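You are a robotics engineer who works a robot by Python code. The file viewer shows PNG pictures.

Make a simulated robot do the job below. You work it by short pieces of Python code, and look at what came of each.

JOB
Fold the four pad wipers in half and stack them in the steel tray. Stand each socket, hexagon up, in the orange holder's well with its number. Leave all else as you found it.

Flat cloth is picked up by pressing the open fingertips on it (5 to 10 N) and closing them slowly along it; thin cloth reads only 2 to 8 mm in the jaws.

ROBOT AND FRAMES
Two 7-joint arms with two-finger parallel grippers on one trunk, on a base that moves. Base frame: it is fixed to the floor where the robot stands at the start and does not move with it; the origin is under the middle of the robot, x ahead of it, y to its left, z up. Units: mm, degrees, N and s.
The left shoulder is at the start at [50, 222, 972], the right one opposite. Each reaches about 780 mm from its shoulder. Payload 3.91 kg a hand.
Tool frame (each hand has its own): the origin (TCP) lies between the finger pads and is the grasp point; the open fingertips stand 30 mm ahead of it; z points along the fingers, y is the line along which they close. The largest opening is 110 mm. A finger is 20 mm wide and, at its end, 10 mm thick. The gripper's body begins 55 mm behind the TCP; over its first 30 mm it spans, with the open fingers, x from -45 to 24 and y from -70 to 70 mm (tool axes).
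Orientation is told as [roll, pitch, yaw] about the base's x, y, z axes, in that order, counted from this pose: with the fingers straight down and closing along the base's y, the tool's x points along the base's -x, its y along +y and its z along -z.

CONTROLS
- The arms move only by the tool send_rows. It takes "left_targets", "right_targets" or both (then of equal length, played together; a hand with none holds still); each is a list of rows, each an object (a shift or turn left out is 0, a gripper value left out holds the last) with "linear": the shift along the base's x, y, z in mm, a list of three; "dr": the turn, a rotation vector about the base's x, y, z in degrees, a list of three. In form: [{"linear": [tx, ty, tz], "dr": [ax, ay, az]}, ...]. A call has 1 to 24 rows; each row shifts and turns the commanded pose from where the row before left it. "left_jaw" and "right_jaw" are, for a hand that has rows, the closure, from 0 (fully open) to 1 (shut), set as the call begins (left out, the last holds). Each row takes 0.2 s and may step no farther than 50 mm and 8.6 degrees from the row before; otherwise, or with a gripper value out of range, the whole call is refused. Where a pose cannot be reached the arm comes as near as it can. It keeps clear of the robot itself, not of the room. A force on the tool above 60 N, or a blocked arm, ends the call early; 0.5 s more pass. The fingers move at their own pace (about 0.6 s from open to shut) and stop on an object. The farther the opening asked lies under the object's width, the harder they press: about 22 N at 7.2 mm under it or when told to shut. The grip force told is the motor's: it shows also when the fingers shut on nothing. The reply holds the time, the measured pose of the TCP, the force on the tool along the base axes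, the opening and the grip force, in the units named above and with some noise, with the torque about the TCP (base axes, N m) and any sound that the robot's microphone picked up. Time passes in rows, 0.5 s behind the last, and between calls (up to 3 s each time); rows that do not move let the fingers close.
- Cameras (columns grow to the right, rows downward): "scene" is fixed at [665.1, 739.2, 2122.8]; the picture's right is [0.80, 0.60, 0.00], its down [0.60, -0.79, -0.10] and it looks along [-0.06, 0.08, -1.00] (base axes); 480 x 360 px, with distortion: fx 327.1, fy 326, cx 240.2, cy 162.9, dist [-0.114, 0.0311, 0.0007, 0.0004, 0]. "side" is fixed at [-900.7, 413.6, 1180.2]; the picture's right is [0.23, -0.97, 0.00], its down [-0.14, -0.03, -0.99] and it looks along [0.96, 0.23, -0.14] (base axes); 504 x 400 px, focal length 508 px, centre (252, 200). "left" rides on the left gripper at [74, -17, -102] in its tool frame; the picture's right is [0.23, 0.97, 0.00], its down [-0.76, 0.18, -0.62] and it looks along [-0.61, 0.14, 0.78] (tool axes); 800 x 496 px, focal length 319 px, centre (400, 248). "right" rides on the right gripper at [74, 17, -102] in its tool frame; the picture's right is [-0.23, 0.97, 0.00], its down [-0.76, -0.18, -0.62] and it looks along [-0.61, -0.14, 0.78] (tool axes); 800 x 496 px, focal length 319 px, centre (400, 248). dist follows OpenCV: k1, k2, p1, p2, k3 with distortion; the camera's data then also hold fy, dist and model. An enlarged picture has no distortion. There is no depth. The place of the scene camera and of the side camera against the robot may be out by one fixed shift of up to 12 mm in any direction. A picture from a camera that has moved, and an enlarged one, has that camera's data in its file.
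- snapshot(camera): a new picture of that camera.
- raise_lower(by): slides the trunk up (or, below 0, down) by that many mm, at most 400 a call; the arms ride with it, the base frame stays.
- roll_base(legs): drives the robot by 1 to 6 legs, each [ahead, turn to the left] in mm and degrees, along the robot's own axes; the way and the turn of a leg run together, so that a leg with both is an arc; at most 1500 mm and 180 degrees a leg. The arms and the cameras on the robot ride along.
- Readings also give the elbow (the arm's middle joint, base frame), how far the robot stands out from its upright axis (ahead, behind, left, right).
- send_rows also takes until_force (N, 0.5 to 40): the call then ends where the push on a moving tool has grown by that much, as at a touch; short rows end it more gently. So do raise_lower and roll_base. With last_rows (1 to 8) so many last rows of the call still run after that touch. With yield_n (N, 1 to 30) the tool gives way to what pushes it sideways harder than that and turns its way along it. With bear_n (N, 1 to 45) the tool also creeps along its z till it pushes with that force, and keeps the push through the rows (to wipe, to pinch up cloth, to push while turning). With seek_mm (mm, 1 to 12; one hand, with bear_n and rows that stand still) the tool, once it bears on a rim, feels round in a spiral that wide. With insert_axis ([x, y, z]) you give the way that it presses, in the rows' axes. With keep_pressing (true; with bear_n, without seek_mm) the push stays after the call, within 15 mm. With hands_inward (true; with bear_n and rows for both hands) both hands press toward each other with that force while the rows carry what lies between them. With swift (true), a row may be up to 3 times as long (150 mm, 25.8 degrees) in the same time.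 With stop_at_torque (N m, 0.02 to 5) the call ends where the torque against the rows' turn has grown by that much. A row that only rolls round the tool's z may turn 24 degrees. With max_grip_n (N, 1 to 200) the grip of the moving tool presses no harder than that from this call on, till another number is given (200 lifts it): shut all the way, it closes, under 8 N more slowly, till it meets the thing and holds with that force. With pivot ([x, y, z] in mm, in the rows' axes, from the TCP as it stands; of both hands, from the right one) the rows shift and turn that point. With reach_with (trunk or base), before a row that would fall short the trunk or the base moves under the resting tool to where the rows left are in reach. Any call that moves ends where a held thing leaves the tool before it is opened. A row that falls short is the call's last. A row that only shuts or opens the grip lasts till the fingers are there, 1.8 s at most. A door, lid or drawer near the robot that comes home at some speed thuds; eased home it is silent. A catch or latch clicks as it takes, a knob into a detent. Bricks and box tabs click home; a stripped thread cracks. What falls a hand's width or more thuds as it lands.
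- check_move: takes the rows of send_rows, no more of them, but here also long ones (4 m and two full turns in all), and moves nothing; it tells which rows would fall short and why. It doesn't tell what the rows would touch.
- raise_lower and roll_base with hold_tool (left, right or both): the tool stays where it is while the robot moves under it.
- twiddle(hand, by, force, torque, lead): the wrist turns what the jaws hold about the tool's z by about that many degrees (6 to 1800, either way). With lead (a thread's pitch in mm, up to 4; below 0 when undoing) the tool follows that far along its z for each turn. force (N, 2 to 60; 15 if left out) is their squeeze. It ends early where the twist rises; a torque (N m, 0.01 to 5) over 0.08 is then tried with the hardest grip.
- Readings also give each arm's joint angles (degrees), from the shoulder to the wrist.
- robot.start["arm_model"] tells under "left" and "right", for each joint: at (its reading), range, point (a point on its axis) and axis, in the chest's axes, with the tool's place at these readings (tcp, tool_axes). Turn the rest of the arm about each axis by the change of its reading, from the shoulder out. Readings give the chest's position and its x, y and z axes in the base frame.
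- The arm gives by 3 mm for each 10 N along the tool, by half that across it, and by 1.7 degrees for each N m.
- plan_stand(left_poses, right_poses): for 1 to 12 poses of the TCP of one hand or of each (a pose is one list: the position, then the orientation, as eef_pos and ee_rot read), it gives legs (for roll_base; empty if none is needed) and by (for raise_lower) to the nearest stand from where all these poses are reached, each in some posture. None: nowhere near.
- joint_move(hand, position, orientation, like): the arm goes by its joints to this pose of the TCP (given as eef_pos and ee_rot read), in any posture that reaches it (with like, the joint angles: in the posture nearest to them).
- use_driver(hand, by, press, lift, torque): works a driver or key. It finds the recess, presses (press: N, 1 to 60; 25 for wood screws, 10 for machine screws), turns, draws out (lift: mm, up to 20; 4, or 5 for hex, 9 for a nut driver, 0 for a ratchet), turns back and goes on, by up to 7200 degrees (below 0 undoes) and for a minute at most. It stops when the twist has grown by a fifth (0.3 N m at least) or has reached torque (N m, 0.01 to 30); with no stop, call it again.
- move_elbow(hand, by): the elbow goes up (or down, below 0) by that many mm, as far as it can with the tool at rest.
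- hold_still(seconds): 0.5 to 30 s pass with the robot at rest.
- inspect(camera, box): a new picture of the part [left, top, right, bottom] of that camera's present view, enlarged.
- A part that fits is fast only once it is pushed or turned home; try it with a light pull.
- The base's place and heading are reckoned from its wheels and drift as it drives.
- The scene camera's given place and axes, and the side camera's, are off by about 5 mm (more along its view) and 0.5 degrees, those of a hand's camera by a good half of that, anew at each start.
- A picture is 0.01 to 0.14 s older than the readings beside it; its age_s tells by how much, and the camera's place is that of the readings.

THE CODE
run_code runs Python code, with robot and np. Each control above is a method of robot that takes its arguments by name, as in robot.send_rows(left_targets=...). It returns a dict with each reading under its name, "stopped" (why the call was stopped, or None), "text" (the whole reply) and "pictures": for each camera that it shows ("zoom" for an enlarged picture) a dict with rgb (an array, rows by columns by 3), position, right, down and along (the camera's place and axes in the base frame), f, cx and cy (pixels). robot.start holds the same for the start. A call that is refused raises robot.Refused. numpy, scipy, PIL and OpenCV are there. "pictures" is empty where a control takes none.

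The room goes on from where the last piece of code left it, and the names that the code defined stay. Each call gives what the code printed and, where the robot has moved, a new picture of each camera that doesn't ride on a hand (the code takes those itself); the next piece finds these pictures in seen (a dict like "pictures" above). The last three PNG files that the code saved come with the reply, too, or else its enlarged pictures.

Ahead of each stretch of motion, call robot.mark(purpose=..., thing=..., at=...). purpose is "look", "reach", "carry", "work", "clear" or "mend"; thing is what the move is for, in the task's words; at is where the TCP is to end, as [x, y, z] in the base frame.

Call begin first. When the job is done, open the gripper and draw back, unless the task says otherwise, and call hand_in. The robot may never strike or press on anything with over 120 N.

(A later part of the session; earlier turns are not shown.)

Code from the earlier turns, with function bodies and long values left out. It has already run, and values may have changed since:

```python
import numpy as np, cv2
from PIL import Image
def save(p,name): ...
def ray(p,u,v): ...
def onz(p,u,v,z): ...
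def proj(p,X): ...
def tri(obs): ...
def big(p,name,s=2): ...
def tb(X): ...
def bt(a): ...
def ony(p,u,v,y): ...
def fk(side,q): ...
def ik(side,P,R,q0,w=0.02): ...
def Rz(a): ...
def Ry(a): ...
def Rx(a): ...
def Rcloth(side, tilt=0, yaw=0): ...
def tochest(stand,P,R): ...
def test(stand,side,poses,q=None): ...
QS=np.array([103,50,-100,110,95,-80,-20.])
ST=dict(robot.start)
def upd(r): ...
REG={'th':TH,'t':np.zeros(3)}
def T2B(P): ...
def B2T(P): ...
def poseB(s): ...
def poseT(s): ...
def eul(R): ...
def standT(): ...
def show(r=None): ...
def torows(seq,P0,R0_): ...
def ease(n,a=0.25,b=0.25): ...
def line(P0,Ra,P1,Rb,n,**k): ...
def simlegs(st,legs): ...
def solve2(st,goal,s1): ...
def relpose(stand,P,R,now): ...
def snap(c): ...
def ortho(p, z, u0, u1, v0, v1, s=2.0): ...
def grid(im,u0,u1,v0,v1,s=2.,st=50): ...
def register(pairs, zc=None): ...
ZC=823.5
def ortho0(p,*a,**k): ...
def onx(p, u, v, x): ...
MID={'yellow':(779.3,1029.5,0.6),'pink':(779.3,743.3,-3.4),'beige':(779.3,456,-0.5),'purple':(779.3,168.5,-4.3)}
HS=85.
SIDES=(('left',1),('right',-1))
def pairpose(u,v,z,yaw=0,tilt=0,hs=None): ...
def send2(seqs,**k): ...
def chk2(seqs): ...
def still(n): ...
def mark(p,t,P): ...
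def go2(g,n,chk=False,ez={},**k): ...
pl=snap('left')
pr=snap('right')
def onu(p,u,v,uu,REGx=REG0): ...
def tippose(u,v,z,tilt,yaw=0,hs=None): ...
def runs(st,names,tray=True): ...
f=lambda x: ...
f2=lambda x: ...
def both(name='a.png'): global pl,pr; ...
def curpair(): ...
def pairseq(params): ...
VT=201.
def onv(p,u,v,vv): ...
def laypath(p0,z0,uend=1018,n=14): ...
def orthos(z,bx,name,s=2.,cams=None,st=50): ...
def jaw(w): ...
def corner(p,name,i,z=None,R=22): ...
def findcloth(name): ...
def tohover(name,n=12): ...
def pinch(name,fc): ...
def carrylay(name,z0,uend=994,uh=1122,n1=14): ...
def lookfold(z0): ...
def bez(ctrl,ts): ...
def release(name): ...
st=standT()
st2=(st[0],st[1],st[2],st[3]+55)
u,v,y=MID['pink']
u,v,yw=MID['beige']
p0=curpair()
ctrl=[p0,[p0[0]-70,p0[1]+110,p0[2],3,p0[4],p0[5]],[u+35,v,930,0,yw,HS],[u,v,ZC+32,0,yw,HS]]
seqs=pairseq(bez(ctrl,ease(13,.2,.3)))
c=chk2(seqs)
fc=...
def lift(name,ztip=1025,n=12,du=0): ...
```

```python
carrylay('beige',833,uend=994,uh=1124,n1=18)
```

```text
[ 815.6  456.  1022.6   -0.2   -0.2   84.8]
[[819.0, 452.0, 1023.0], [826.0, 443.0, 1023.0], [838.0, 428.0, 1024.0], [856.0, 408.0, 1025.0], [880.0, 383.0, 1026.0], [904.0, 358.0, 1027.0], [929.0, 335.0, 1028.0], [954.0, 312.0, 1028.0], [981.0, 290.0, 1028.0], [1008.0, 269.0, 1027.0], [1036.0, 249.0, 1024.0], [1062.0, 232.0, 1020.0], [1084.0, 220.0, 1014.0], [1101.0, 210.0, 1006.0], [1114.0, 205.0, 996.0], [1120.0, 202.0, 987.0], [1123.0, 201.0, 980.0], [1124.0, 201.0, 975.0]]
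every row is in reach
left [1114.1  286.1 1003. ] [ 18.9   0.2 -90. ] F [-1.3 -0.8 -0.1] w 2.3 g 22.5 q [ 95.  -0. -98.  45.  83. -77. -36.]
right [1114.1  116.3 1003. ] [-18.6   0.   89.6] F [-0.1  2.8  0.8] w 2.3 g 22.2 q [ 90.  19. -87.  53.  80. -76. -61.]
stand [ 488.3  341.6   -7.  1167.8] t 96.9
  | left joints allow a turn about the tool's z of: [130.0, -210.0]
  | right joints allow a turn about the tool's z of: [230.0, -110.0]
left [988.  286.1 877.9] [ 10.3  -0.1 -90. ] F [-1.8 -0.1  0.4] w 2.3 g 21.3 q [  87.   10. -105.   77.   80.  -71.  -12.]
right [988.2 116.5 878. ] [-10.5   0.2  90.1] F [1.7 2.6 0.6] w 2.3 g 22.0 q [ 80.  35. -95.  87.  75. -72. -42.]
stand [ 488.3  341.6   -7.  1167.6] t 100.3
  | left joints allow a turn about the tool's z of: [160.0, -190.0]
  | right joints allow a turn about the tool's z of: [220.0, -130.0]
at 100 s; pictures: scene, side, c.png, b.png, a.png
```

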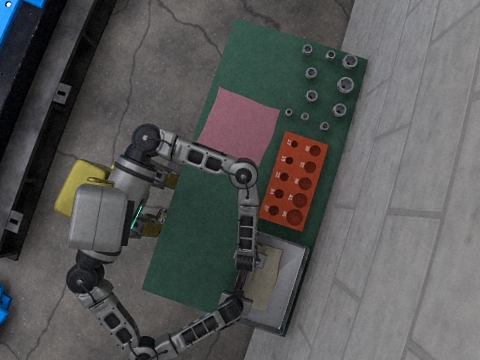

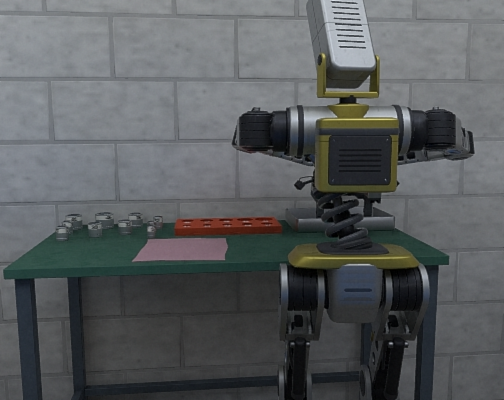

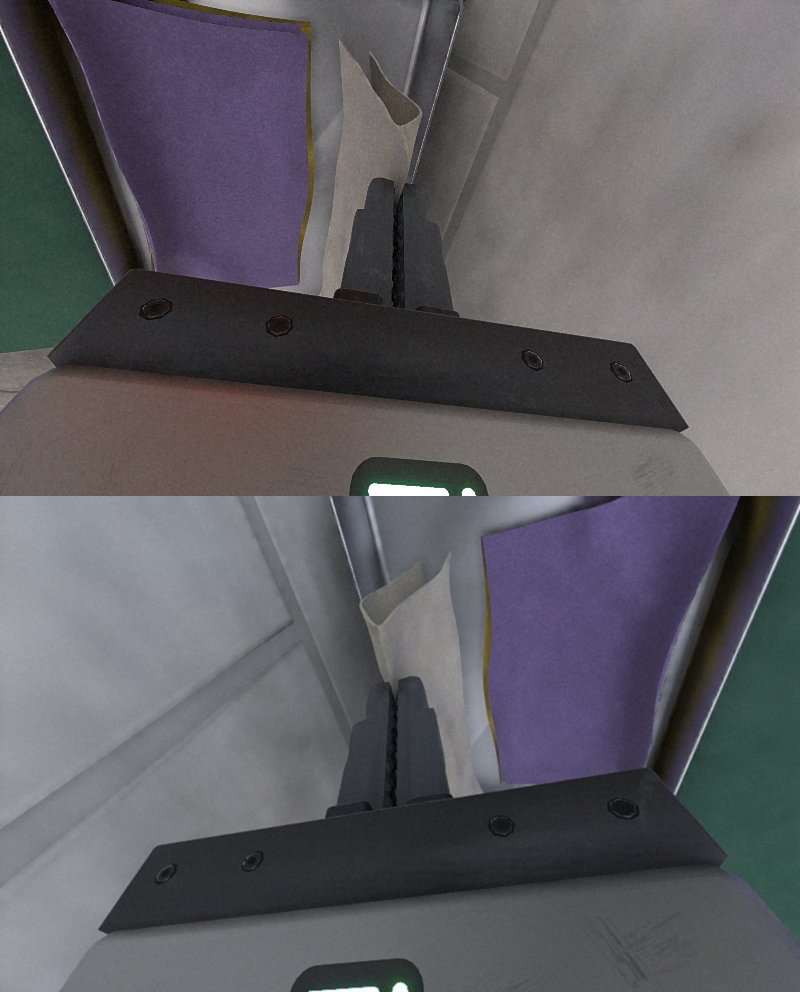

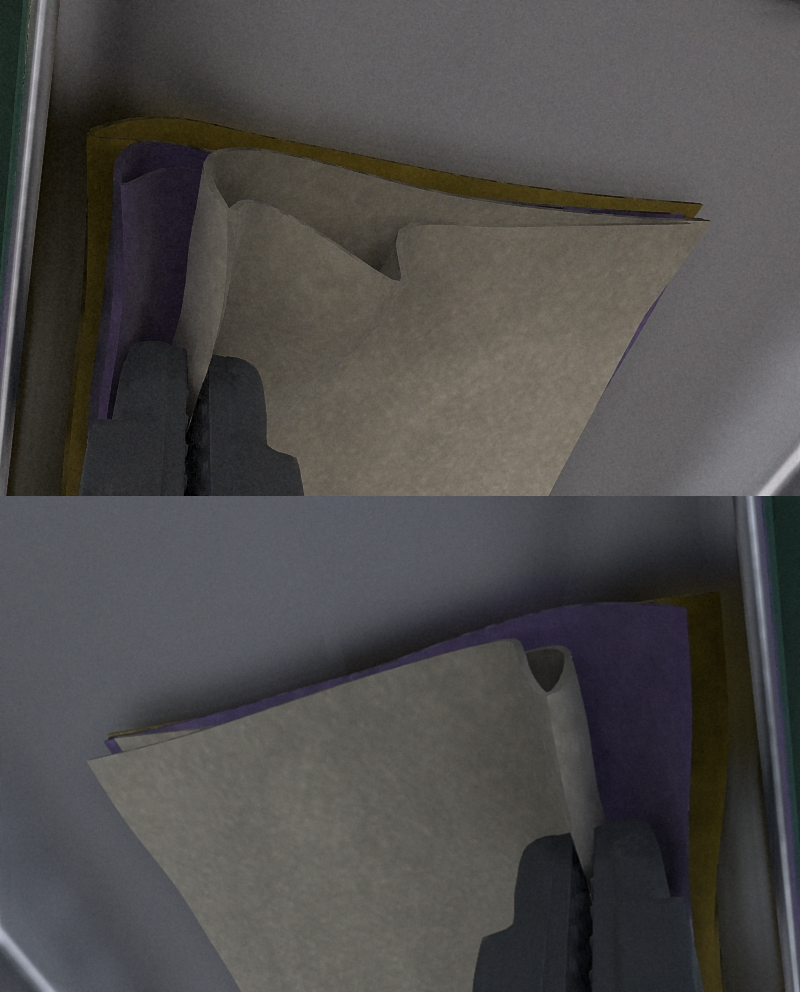

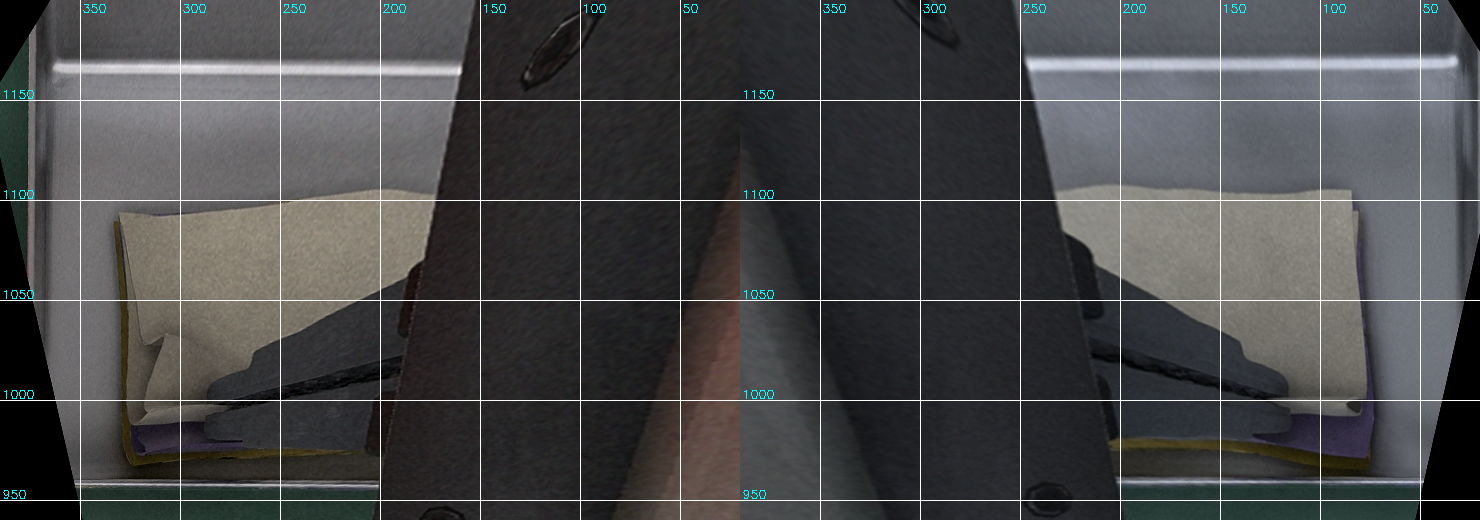

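```python
p0=curpair(); p1=p0+[-4,0,5,-1,0,0]; p1[4]=1.0
mark('work','beige pad wiper',tippose(*p1[:4])['left'][0])
r=send2(pairseq(bez([p0,p1],ease(3,.3,.3)))); show(r)
z1=robot.inspect(camera='left',box=[330,40,630,240])['pictures']['zoom']; save(z1,'a.png')
release('beige')
```

```text
left [983.7 286.1 883.2] [  9.   -0.1 -89. ] F [-0.2 -0.8 -1.2] w 2.3 g 21.8 q [  87.   10. -104.   78.   81.  -73.  -11.]
right [986.9 116.  883.3] [-9.2 -0.2 91.2] F [-2.   2.8 -0.5] w 2.3 g 21.6 q [ 81.  35. -94.  86.  76. -73. -45.]
stand [ 488.3  341.6   -7.  1167.6] t 101.3
  | left joints allow a turn about the tool's z of: [160.0, -230.0]
  | right joints allow a turn about the tool's z of: [220.0, -120.0]
left [979.1 286.4 934.8] [  6.3   0.  -90.1] F [-1.  -1.5 -1.5] w 15.3 g 0.0 q [  91.   11. -100.   79.   87.  -79.  -14.]
right [978.5 115.7 934.7] [-5.8  0.2 90. ] F [-0.5  0.2 -0.7] w 15.3 g 0.0 q [ 85.  36. -91.  88.  82. -82. -44.]
stand [ 488.4  341.7   -7.  1167.6] t 103.2
  | left joints allow a turn about the tool's z of: [150.0, -190.0]
  | right joints allow a turn about the tool's z of: [220.0, -120.0]
at 103 s; pictures: scene, side, a.png, b.png, c.png
```

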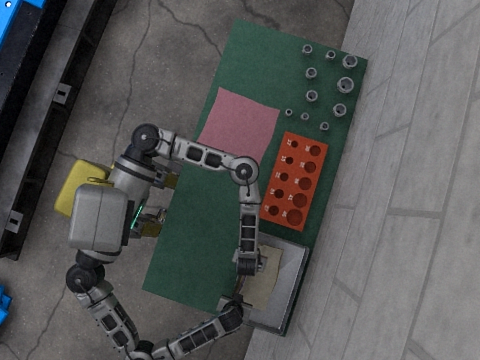

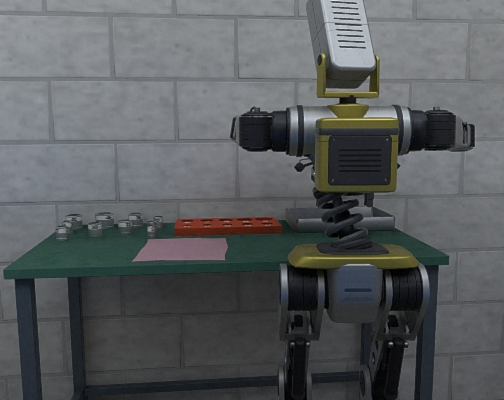

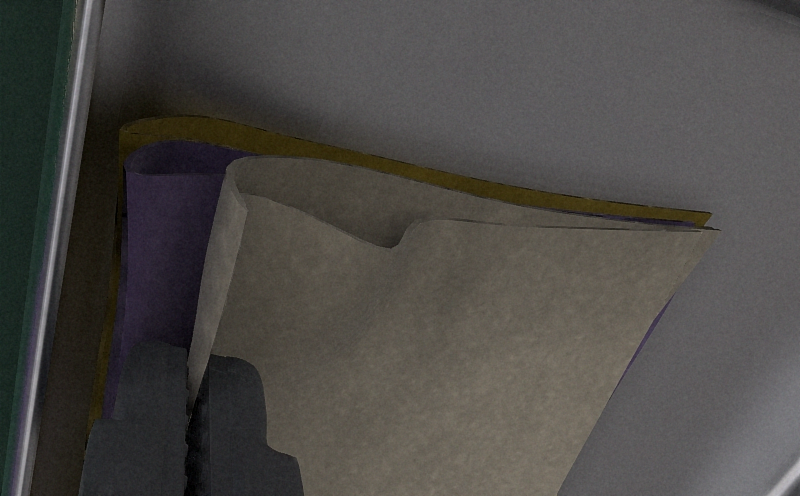

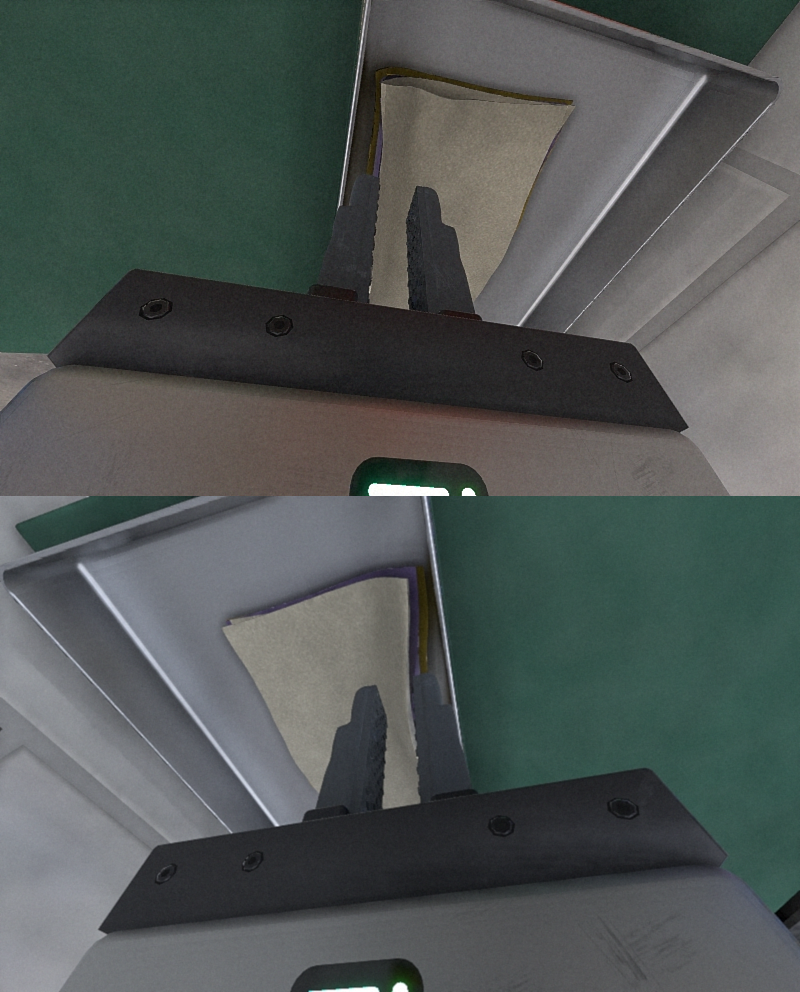

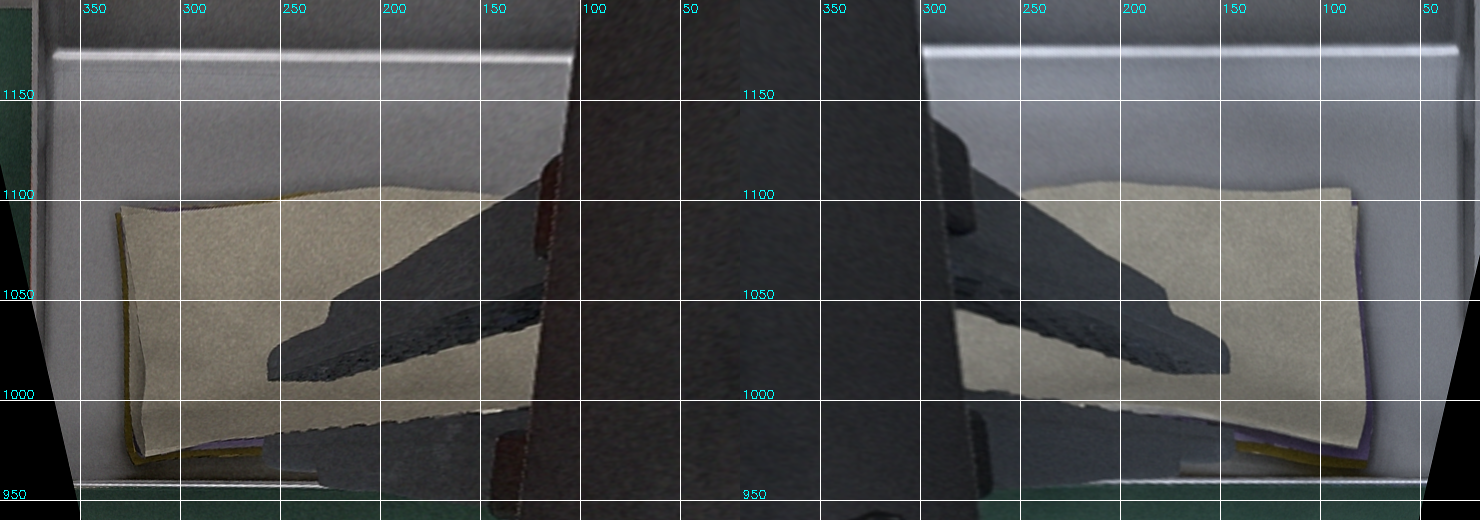

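```python
u,v,yw=MID['pink']
mark('reach','pink pad wiper',pairpose(u,v,852,yw)['left'][0])
REGB=dict(REG); STB=list(ST['robot x, y, heading'])
r=upd(robot.roll_base(legs=[[0,34]])); show(r); both()
zt=robot.inspect(camera='scene',box=[215,225,320,340])['pictures']['zoom']; big(zt,'c.png')
orthos(847,(930,1180,400,820),'b.png',s=1.5)
```

```text
STOPPED stopped in leg 1: the robot was blocked (the scanner: something stands in the base's way); the commanded pose is now the measured one
left [972.7 431.2 934.9] [  6.3   0.  -73.1] F [-0.4 -1.6 -1.5] w 15.3 g 0.0 q [  91.   11. -100.   79.   87.  -79.  -14.]
right [1022.4  268.5  934.3] [ -5.8   0.2 107. ] F [-0.5  0.  -0.6] w 15.3 g 0.1 q [ 85.  36. -92.  88.  82. -82. -44.]
stand [ 488.5  340.4    9.9 1167.6] t 108.3
  | stops so far: 1
  | stopped in leg 1: the robot was blocked (the scanner: something stands in the base's way); the commanded pose is now the measured one
at 108 s; pictures: scene, side, a.png, c.png, b.png
```

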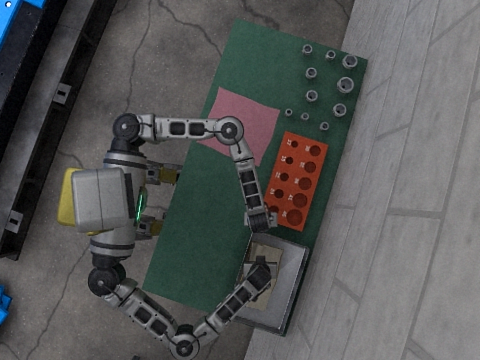

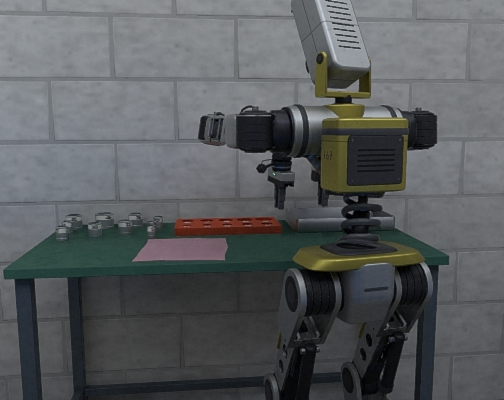

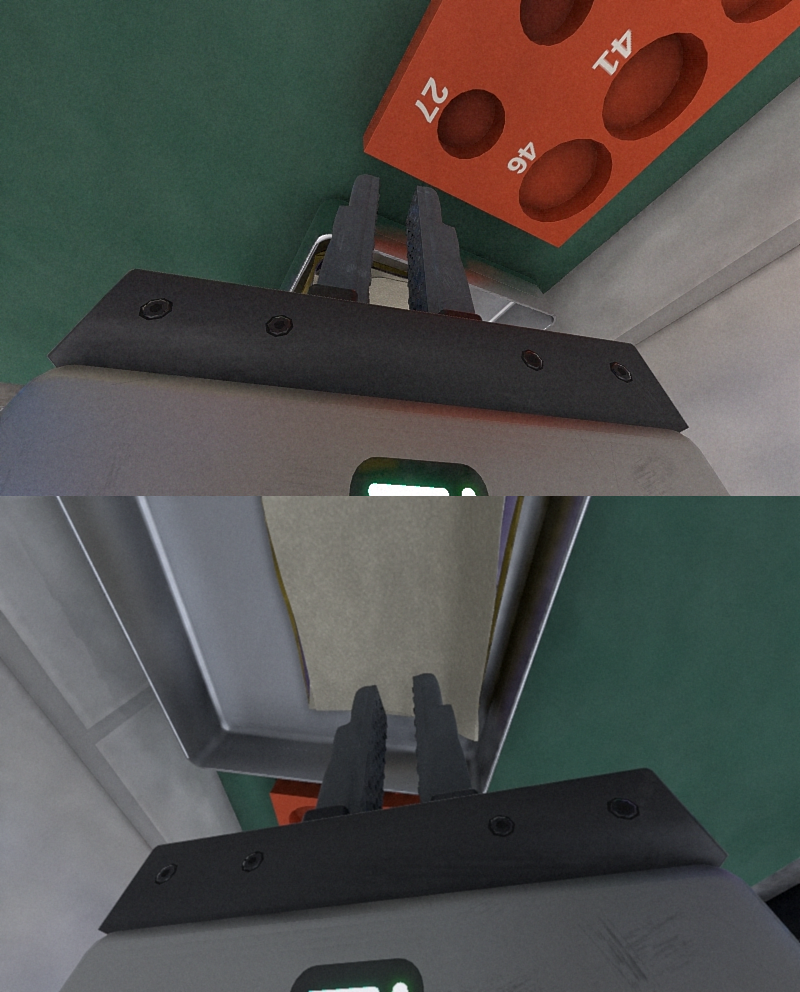

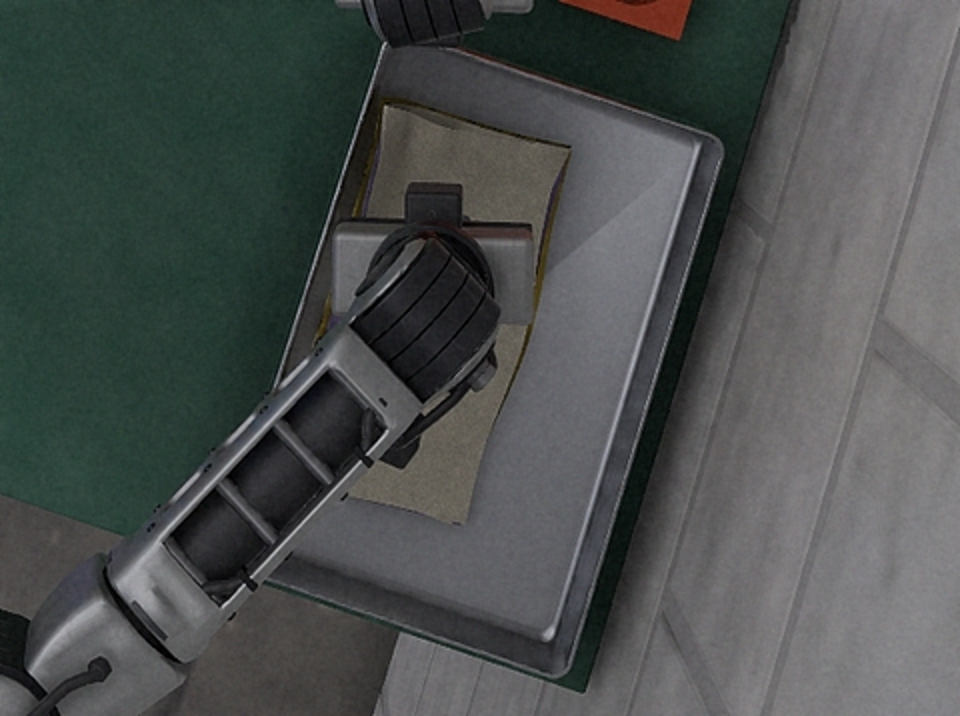

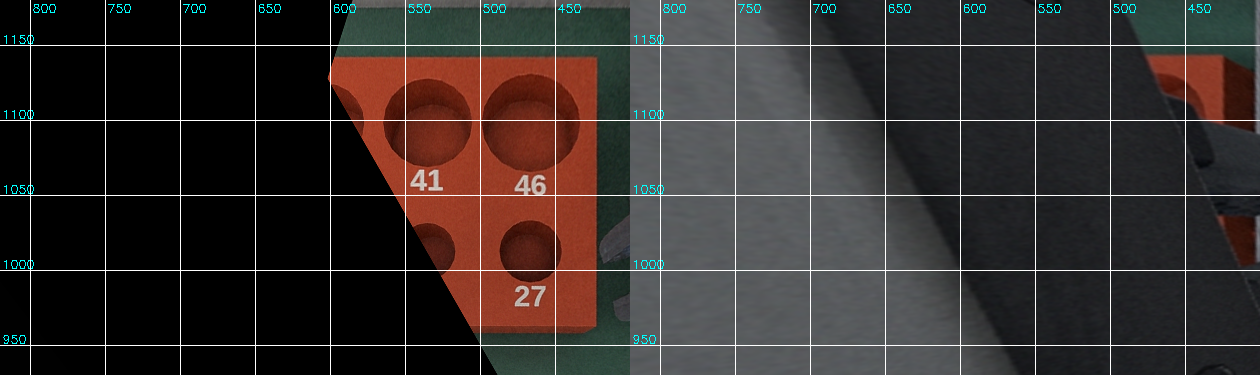

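```python
print(r['text'])
za=robot.inspect(camera='side',box=[250,200,470,400])['pictures']['zoom']
im=np.asarray(za['rgb']).astype(float); im=255*(im/255)**0.6
Image.fromarray(im.astype(np.uint8)).resize((1008,800),Image.BICUBIC).save('a.png')
zb=robot.inspect(camera='scene',box=[90,140,220,310])['pictures']['zoom']
im=np.asarray(zb['rgb']).astype(float); im=255*(im/255)**0.6
Image.fromarray(im.astype(np.uint8)).resize((960,716),Image.BICUBIC).save('b.png')
```

```text
clock: 108.3
left_eef_pos: [745.4, 737.4, 934.9]
left_ee_rot: [6.3, 0.0, -52.0]
left_contact_force: [-0.4, -1.6, -1.5]
left_torque: [0.24, -0.06, -0.07]
left_grip_width: 15.3
left_grip_force: 0.0
left_joint angles: [91.0, 10.9, -99.9, 79.2, 86.6, -79.1, -14.1]
left_elbow: [489.0, 879.0, 1169.0]
right_eef_pos: [850.4, 603.5, 934.3]
right_ee_rot: [-5.8, 0.2, 128.1]
right_contact_force: [-0.5, 0.0, -0.6]
right_torque: [0.19, 0.04, -0.34]
right_grip_width: 15.3
right_grip_force: 0.1
right_joint angles: [85.3, 35.8, -91.5, 88.0, 82.0, -81.7, -44.1]
right_elbow: [783.0, 309.0, 1146.0]
trunk travel left (down, up): [-410.0, 73.0]
robot x, y, heading: [326.5, 478.2, 31.0]
stands out: [560.0, 290.0, 320.0, 440.0]
chest position: [327.5, 478.0, 1167.6]
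chest axes: [[0.8557, 0.5174, 0.0], [-0.5174, 0.8557, 0.0], [0.0, 0.0, 1.0]]
stops so far: 1
stopped in leg 1: the robot was blocked (the scanner: something stands in the base's way); the commanded pose is now the measured one
at 108 s; pictures: a.png, b.png
```

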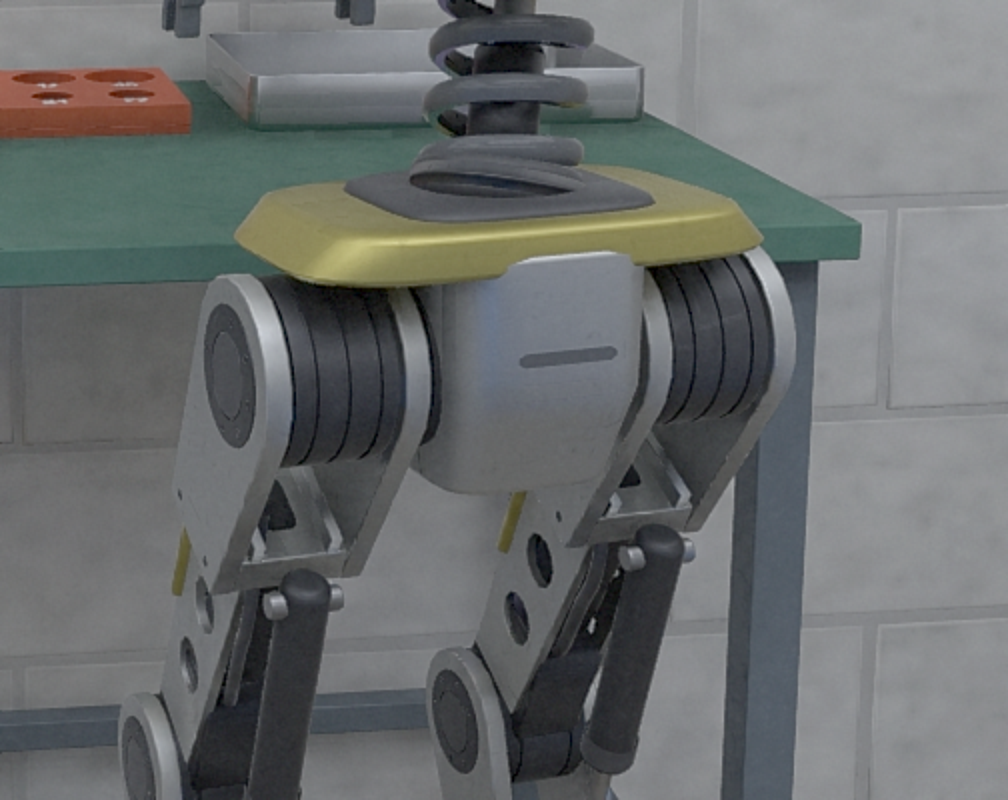

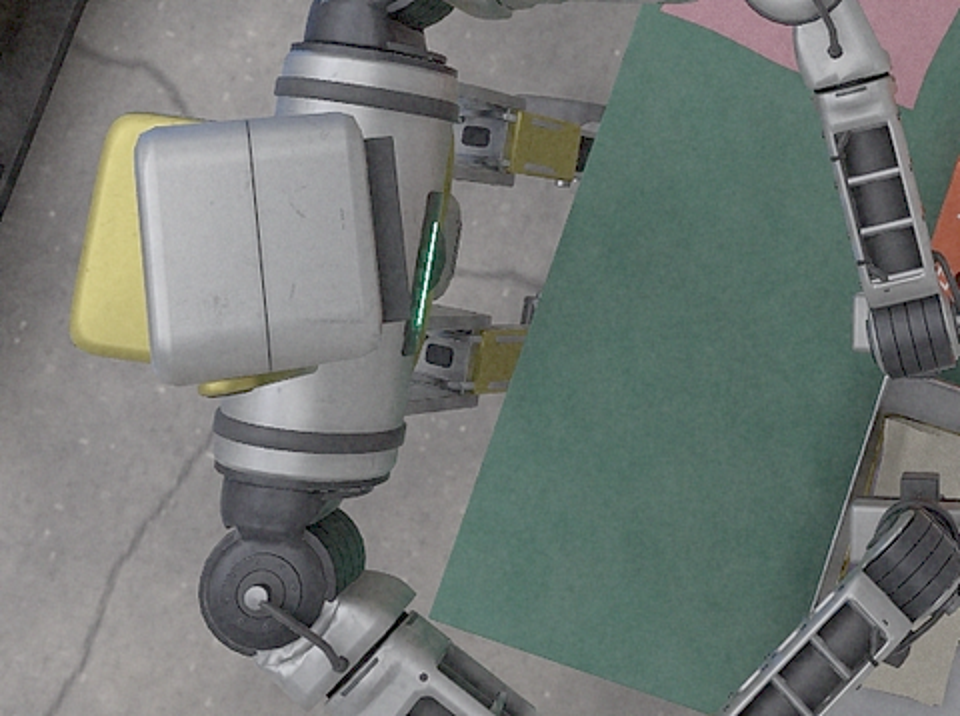

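```python
st=standT(); e=simlegs(st,[[-45,19]]); print(e)
u,v,y=MID['pink']
for side,_ in SIDES:
    test((*st[:3],1062),side,[poseT(side)],np.array(ST[side+'_joint angles']))
    test((*e,1062),side,[tippose(u,v,900,0,y)[side],tippose(u,v,821,0,y)[side],tippose(u,v,1025,0,y)[side]],QS)
    test((488,341,-7,1062),side,[tippose(1060,232,1020,14)[side],tippose(1101,210,1010,17)[side],tippose(1124,VT,979,19)[side],tippose(992,VT,853,10)[side]],QS)
```

```text
[446.3 325.5  28.9]
left [972.7 431.2 934.9] err 0.0 [101.  11. -93.  78.  94. -89. -16.] elbow z 1116
left [784.3 828.2 930. ] err 0.0 [102.  42. -99.  73.  99. -92. -92.] elbow z 1107
left [784.3 828.2 851. ] err 0.0 [  94.   42. -101.   74.   95.  -83.  -91.] elbow z 1075
left [ 784.3  828.2 1055. ] err 0.0 [ 113.   36.  -95.   61.  103. -106.  -96.] elbow z 1160
left [1052.7  317.  1049.1] err 0.0 [113.   8. -95.  58.  99. -93. -34.] elbow z 1176
left [1092.2  295.  1038.7] err 0.0 [110.  -1. -97.  41.  96. -89. -41.] elbow z 1162
left [1114.2  286.  1007.4] err 0.0 [106.  -5. -99.  35.  94. -85. -44.] elbow z 1142
left [986.8 286.  882.5] err 0.0 [ 100.   11. -103.   80.   92.  -78.  -14.] elbow z 1111
right [1022.4  268.5  934.3] err 0.0 [ 95.  35. -86.  87.  90. -93. -45.] elbow z 1087
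right [774.3 658.4 930. ] err 0.0 [102. -14. -96.  56. 105. -89.  11.] elbow z 1119
right [774.3 658.4 851. ] err 0.0 [  94.  -14. -101.   57.  100.  -82.   12.] elbow z 1078
right [ 774.3  658.4 1055. ] err 0.0 [ 114.  -19.  -89.   40.  110. -103.    4.] elbow z 1175
right [1052.7  147.  1049.1] err 0.0 [112.  19. -94.  60.  98. -91. -56.] elbow z 1166
right [1092.2  125.  1038.7] err 0.0 [109.  16. -95.  49.  96. -87. -64.] elbow z 1155
right [1114.2  116.  1007.4] err 0.0 [105.  15. -96.  45.  95. -82. -67.] elbow z 1138
right [986.8 116.  882.5] err 0.0 [ 100.   36. -102.   90.   90.  -77.  -43.] elbow z 1099
at 108 s; pictures: none, as the robot has not moved
```

```python
mark('reach','pink pad wiper',pairpose(u,v,852,y)['left'][0])
r=upd(robot.raise_lower(by=-102,hold_tool='both')); show(r)
if not r['stopped'] and min(poseT('left')[0][2],poseT('right')[0][2])>922:
    r=upd(robot.roll_base(legs=[[-45,19]])); show(r); both()
    orthos(847,(930,1180,400,820),'b.png',s=1.5)
    zt=robot.inspect(camera='scene',box=[215,225,320,340])['pictures']['zoom']; big(zt,'c.png')
```

```text
left [972.6 431.4 935.7] [  6.3   0.  -73.1] F [-2.5 -0.6  1.5] w 15.3 g 0.1 q [100.  11. -93.  79.  94. -89. -16.]
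right [1022.4  268.7  935.1] [ -5.9   0.2 107. ] F [-0.6  1.9  0.7] w 15.3 g 0.1 q [ 95.  36. -86.  88.  89. -93. -45.]
stand [ 488.5  340.4    9.9 1066.8] t 110.5
  | stops so far: 1
left [873.9 572.1 935. ] [  6.3   0.  -53.6] F [-2.3 -1.3 -0.2] w 15.3 g 0.0 q [100.  11. -93.  79.  94. -89. -16.]
right [974.8 434.5 934.5] [ -5.8   0.2 126.4] F [0.  1.1 1.1] w 15.3 g 0.0 q [ 95.  36. -86.  88.  89. -93. -45.]
stand [ 451.4  329.    29.4 1066.8] t 112.0
  | stops so far: 1
at 112 s; pictures: scene, side, a.png, b.png, c.png
```

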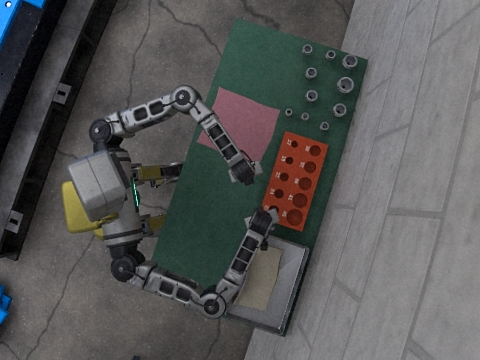

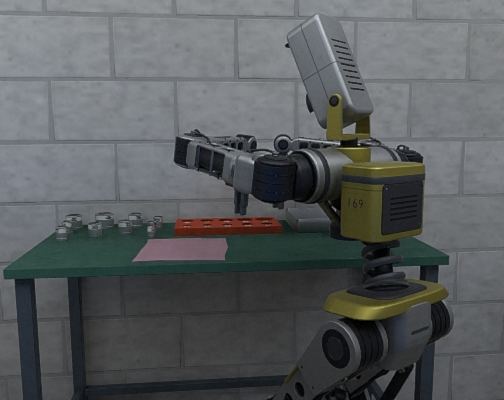

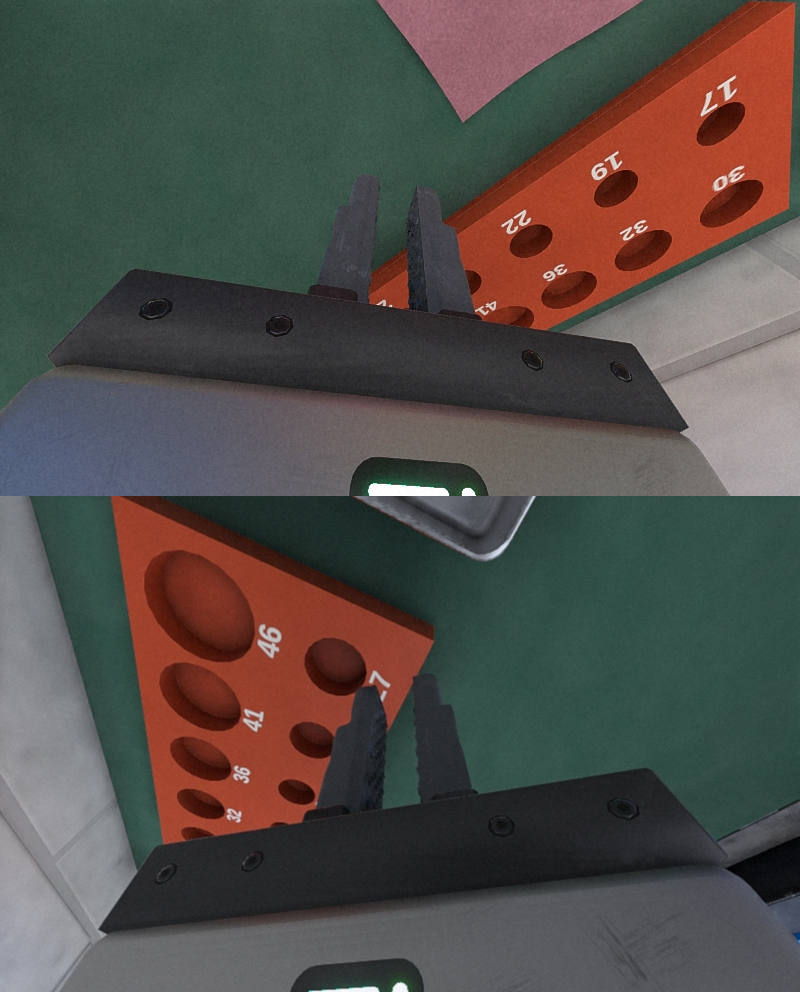

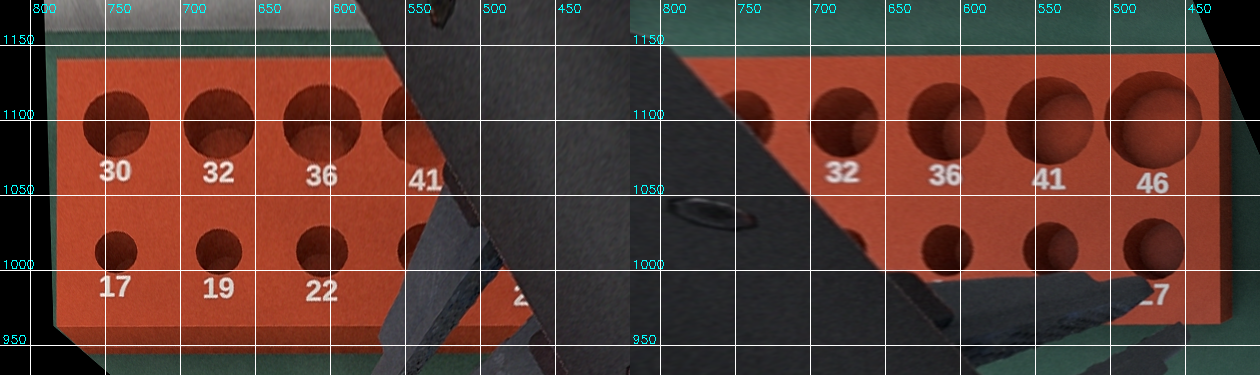

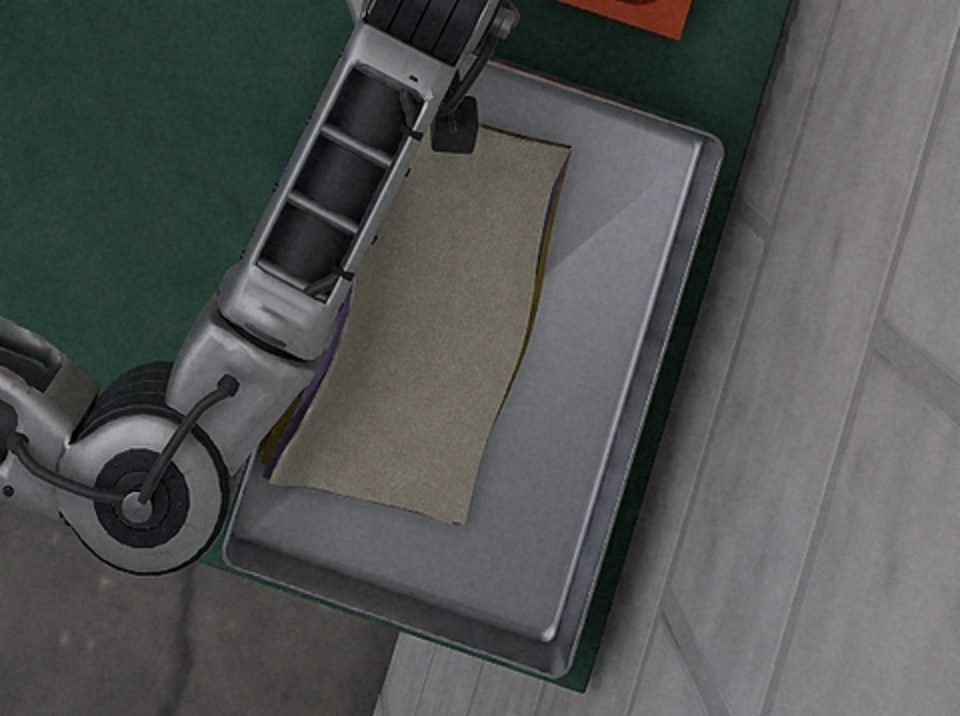

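```python
HOLD_PICS=[pl,pr]
u,v,yw=MID['pink']; p0=curpair(); print(p0)
ctrl=[p0,[p0[0]-50,p0[1]+90,p0[2]+10,3,22,p0[5]],[u+10,v-15,910,0,yw,HS],[u,v,ZC+40,0,yw,HS]]
seqs=pairseq(bez(ctrl,ease(13,.2,.3))); c=chk2(seqs); print(c)
if 'every row' in c:
    r=send2(seqs,left_jaw=jaw(52),right_jaw=jaw(52)); show(r); both(); fc=findcloth('pink')
    zt=robot.inspect(camera='scene',box=[225,235,295,320])['pictures']['zoom']; big(zt,'c.png')
```

```text
[927.  505.2 904.9   6.3  36.3  85.3]
every row is in reach
left [784.8 827.9 894. ] [  0.    0.  -93.2] F [-2. -1.  0.] w 52.4 g 0.1 q [ 94.  42. -94.  73.  93. -90. -91.]
right [773.7 658.7 893.8] [-0.3  0.  86.9] F [-0.8  1.6  1. ] w 52.4 g 0.1 q [ 92. -13. -89.  58.  91. -91.  14.]
stand [ 451.3  329.    29.5 1067.3] t 115.8
  | left joints allow a turn about the tool's z of: [80.0, -260.0]
  | right joints allow a turn about the tool's z of: [160.0, -180.0]
  | stops so far: 1
corner offsets [(0, [-3.0, 1.2]), (1, [0.8, 6.0]), (2, [3.0, 5.0]), (3, [1.2, 3.8])]
mid [779.8 747.3] -2.698199941011085
at 116 s; pictures: scene, side, a.png, c.png
```

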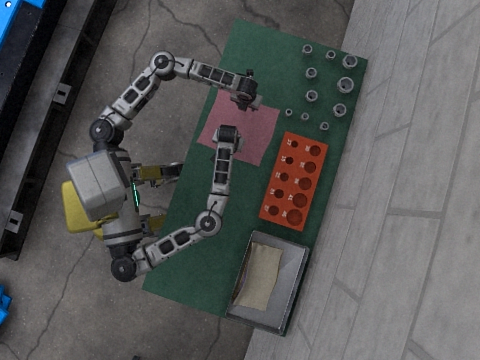

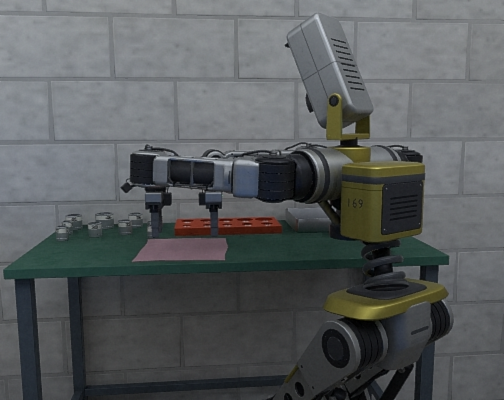

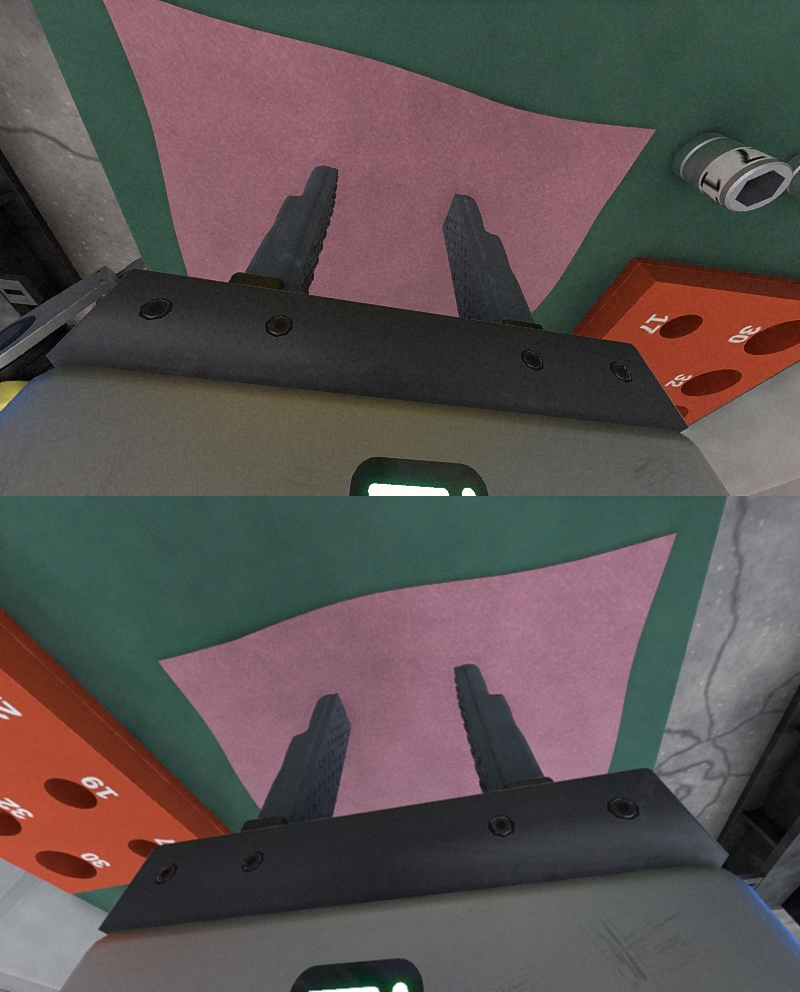

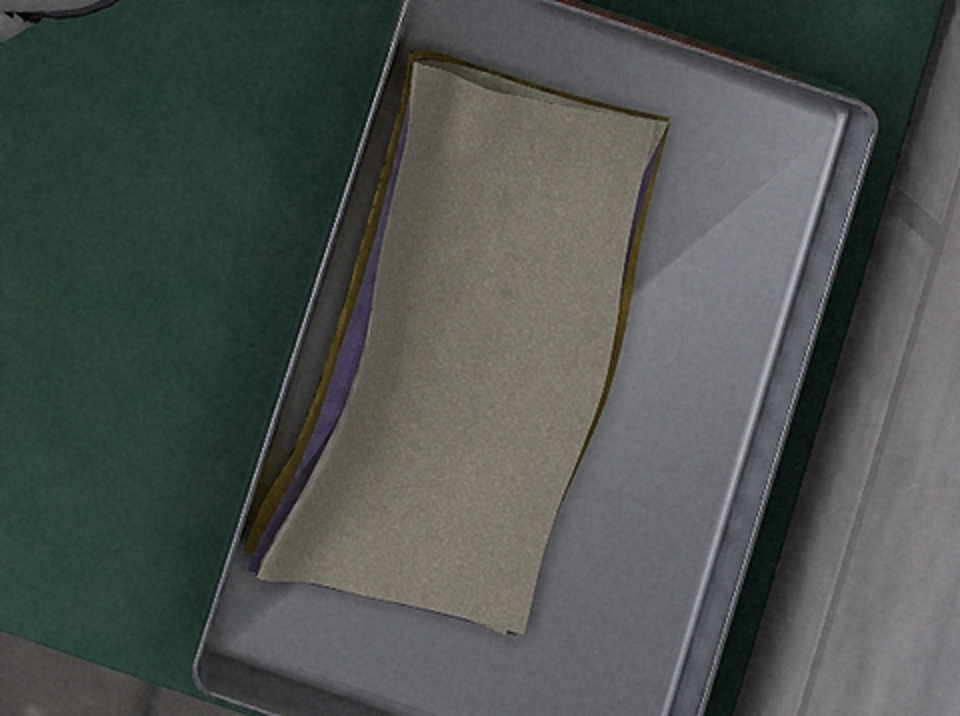

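```python
ZT_STACK=zt
if pinch('pink',(779.8,748.2,-2.8)): lift('pink',ztip=1030,du=-8)
```

```text
left [783.4 833.  851.4] [  0.1   0.1 -93.2] F [-3.  -0.9  7. ] w 52.4 g 0.0 q [ 89.  42. -94.  72.  91. -85. -92.]
right [775.4 663.2 851.4] [ 0.1  0.  86.9] F [-1.  -0.2  6.6] w 52.4 g 0.2 q [ 87. -14. -91.  55.  88. -88.  12.]
stand [ 451.3  329.    29.5 1067.6] t 118.0
  | left joints allow a turn about the tool's z of: [80.0, -260.0]
  | right joints allow a turn about the tool's z of: [160.0, -180.0]
  | stops so far: 1
left [785.1 832.8 851.4] [  0.4   0.2 -93.2] F [-0.7  0.8  7.6] w 2.5 g 6.9 q [ 89.  42. -94.  72.  91. -85. -92.]
right [775.8 663.7 851.4] [ 0.1 -0.1 86.9] F [-0.6  1.5  7.1] w 2.5 g 6.9 q [ 87. -14. -91.  55.  88. -88.  12.]
stand [ 451.3  329.    29.5 1067.4] t 123.8
  | left joints allow a turn about the tool's z of: [80.0, -260.0]
  | right joints allow a turn about the tool's z of: [160.0, -180.0]
  | stops so far: 1
every row is in reach
left [ 776.1  833.  1055.8] [ -0.5  -0.2 -92.7] F [-1.9 -0.6 -0.8] w 2.3 g 21.9 q [ 109.   37.  -88.   62.   97. -110.  -96.]
right [ 767.7  663.4 1057. ] [-0.1  0.3 86.9] F [-1.   1.   0.1] w 2.3 g 21.4 q [ 109.  -21.  -77.   40.   97. -108.    6.]
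stand [ 451.3  329.    29.5 1066.6] t 126.7
  | left joints allow a turn about the tool's z of: [70.0, -270.0]
  | right joints allow a turn about the tool's z of: [170.0, -170.0]
  | stops so far: 1
at 127 s; pictures: scene, side, b.png, a.png
```

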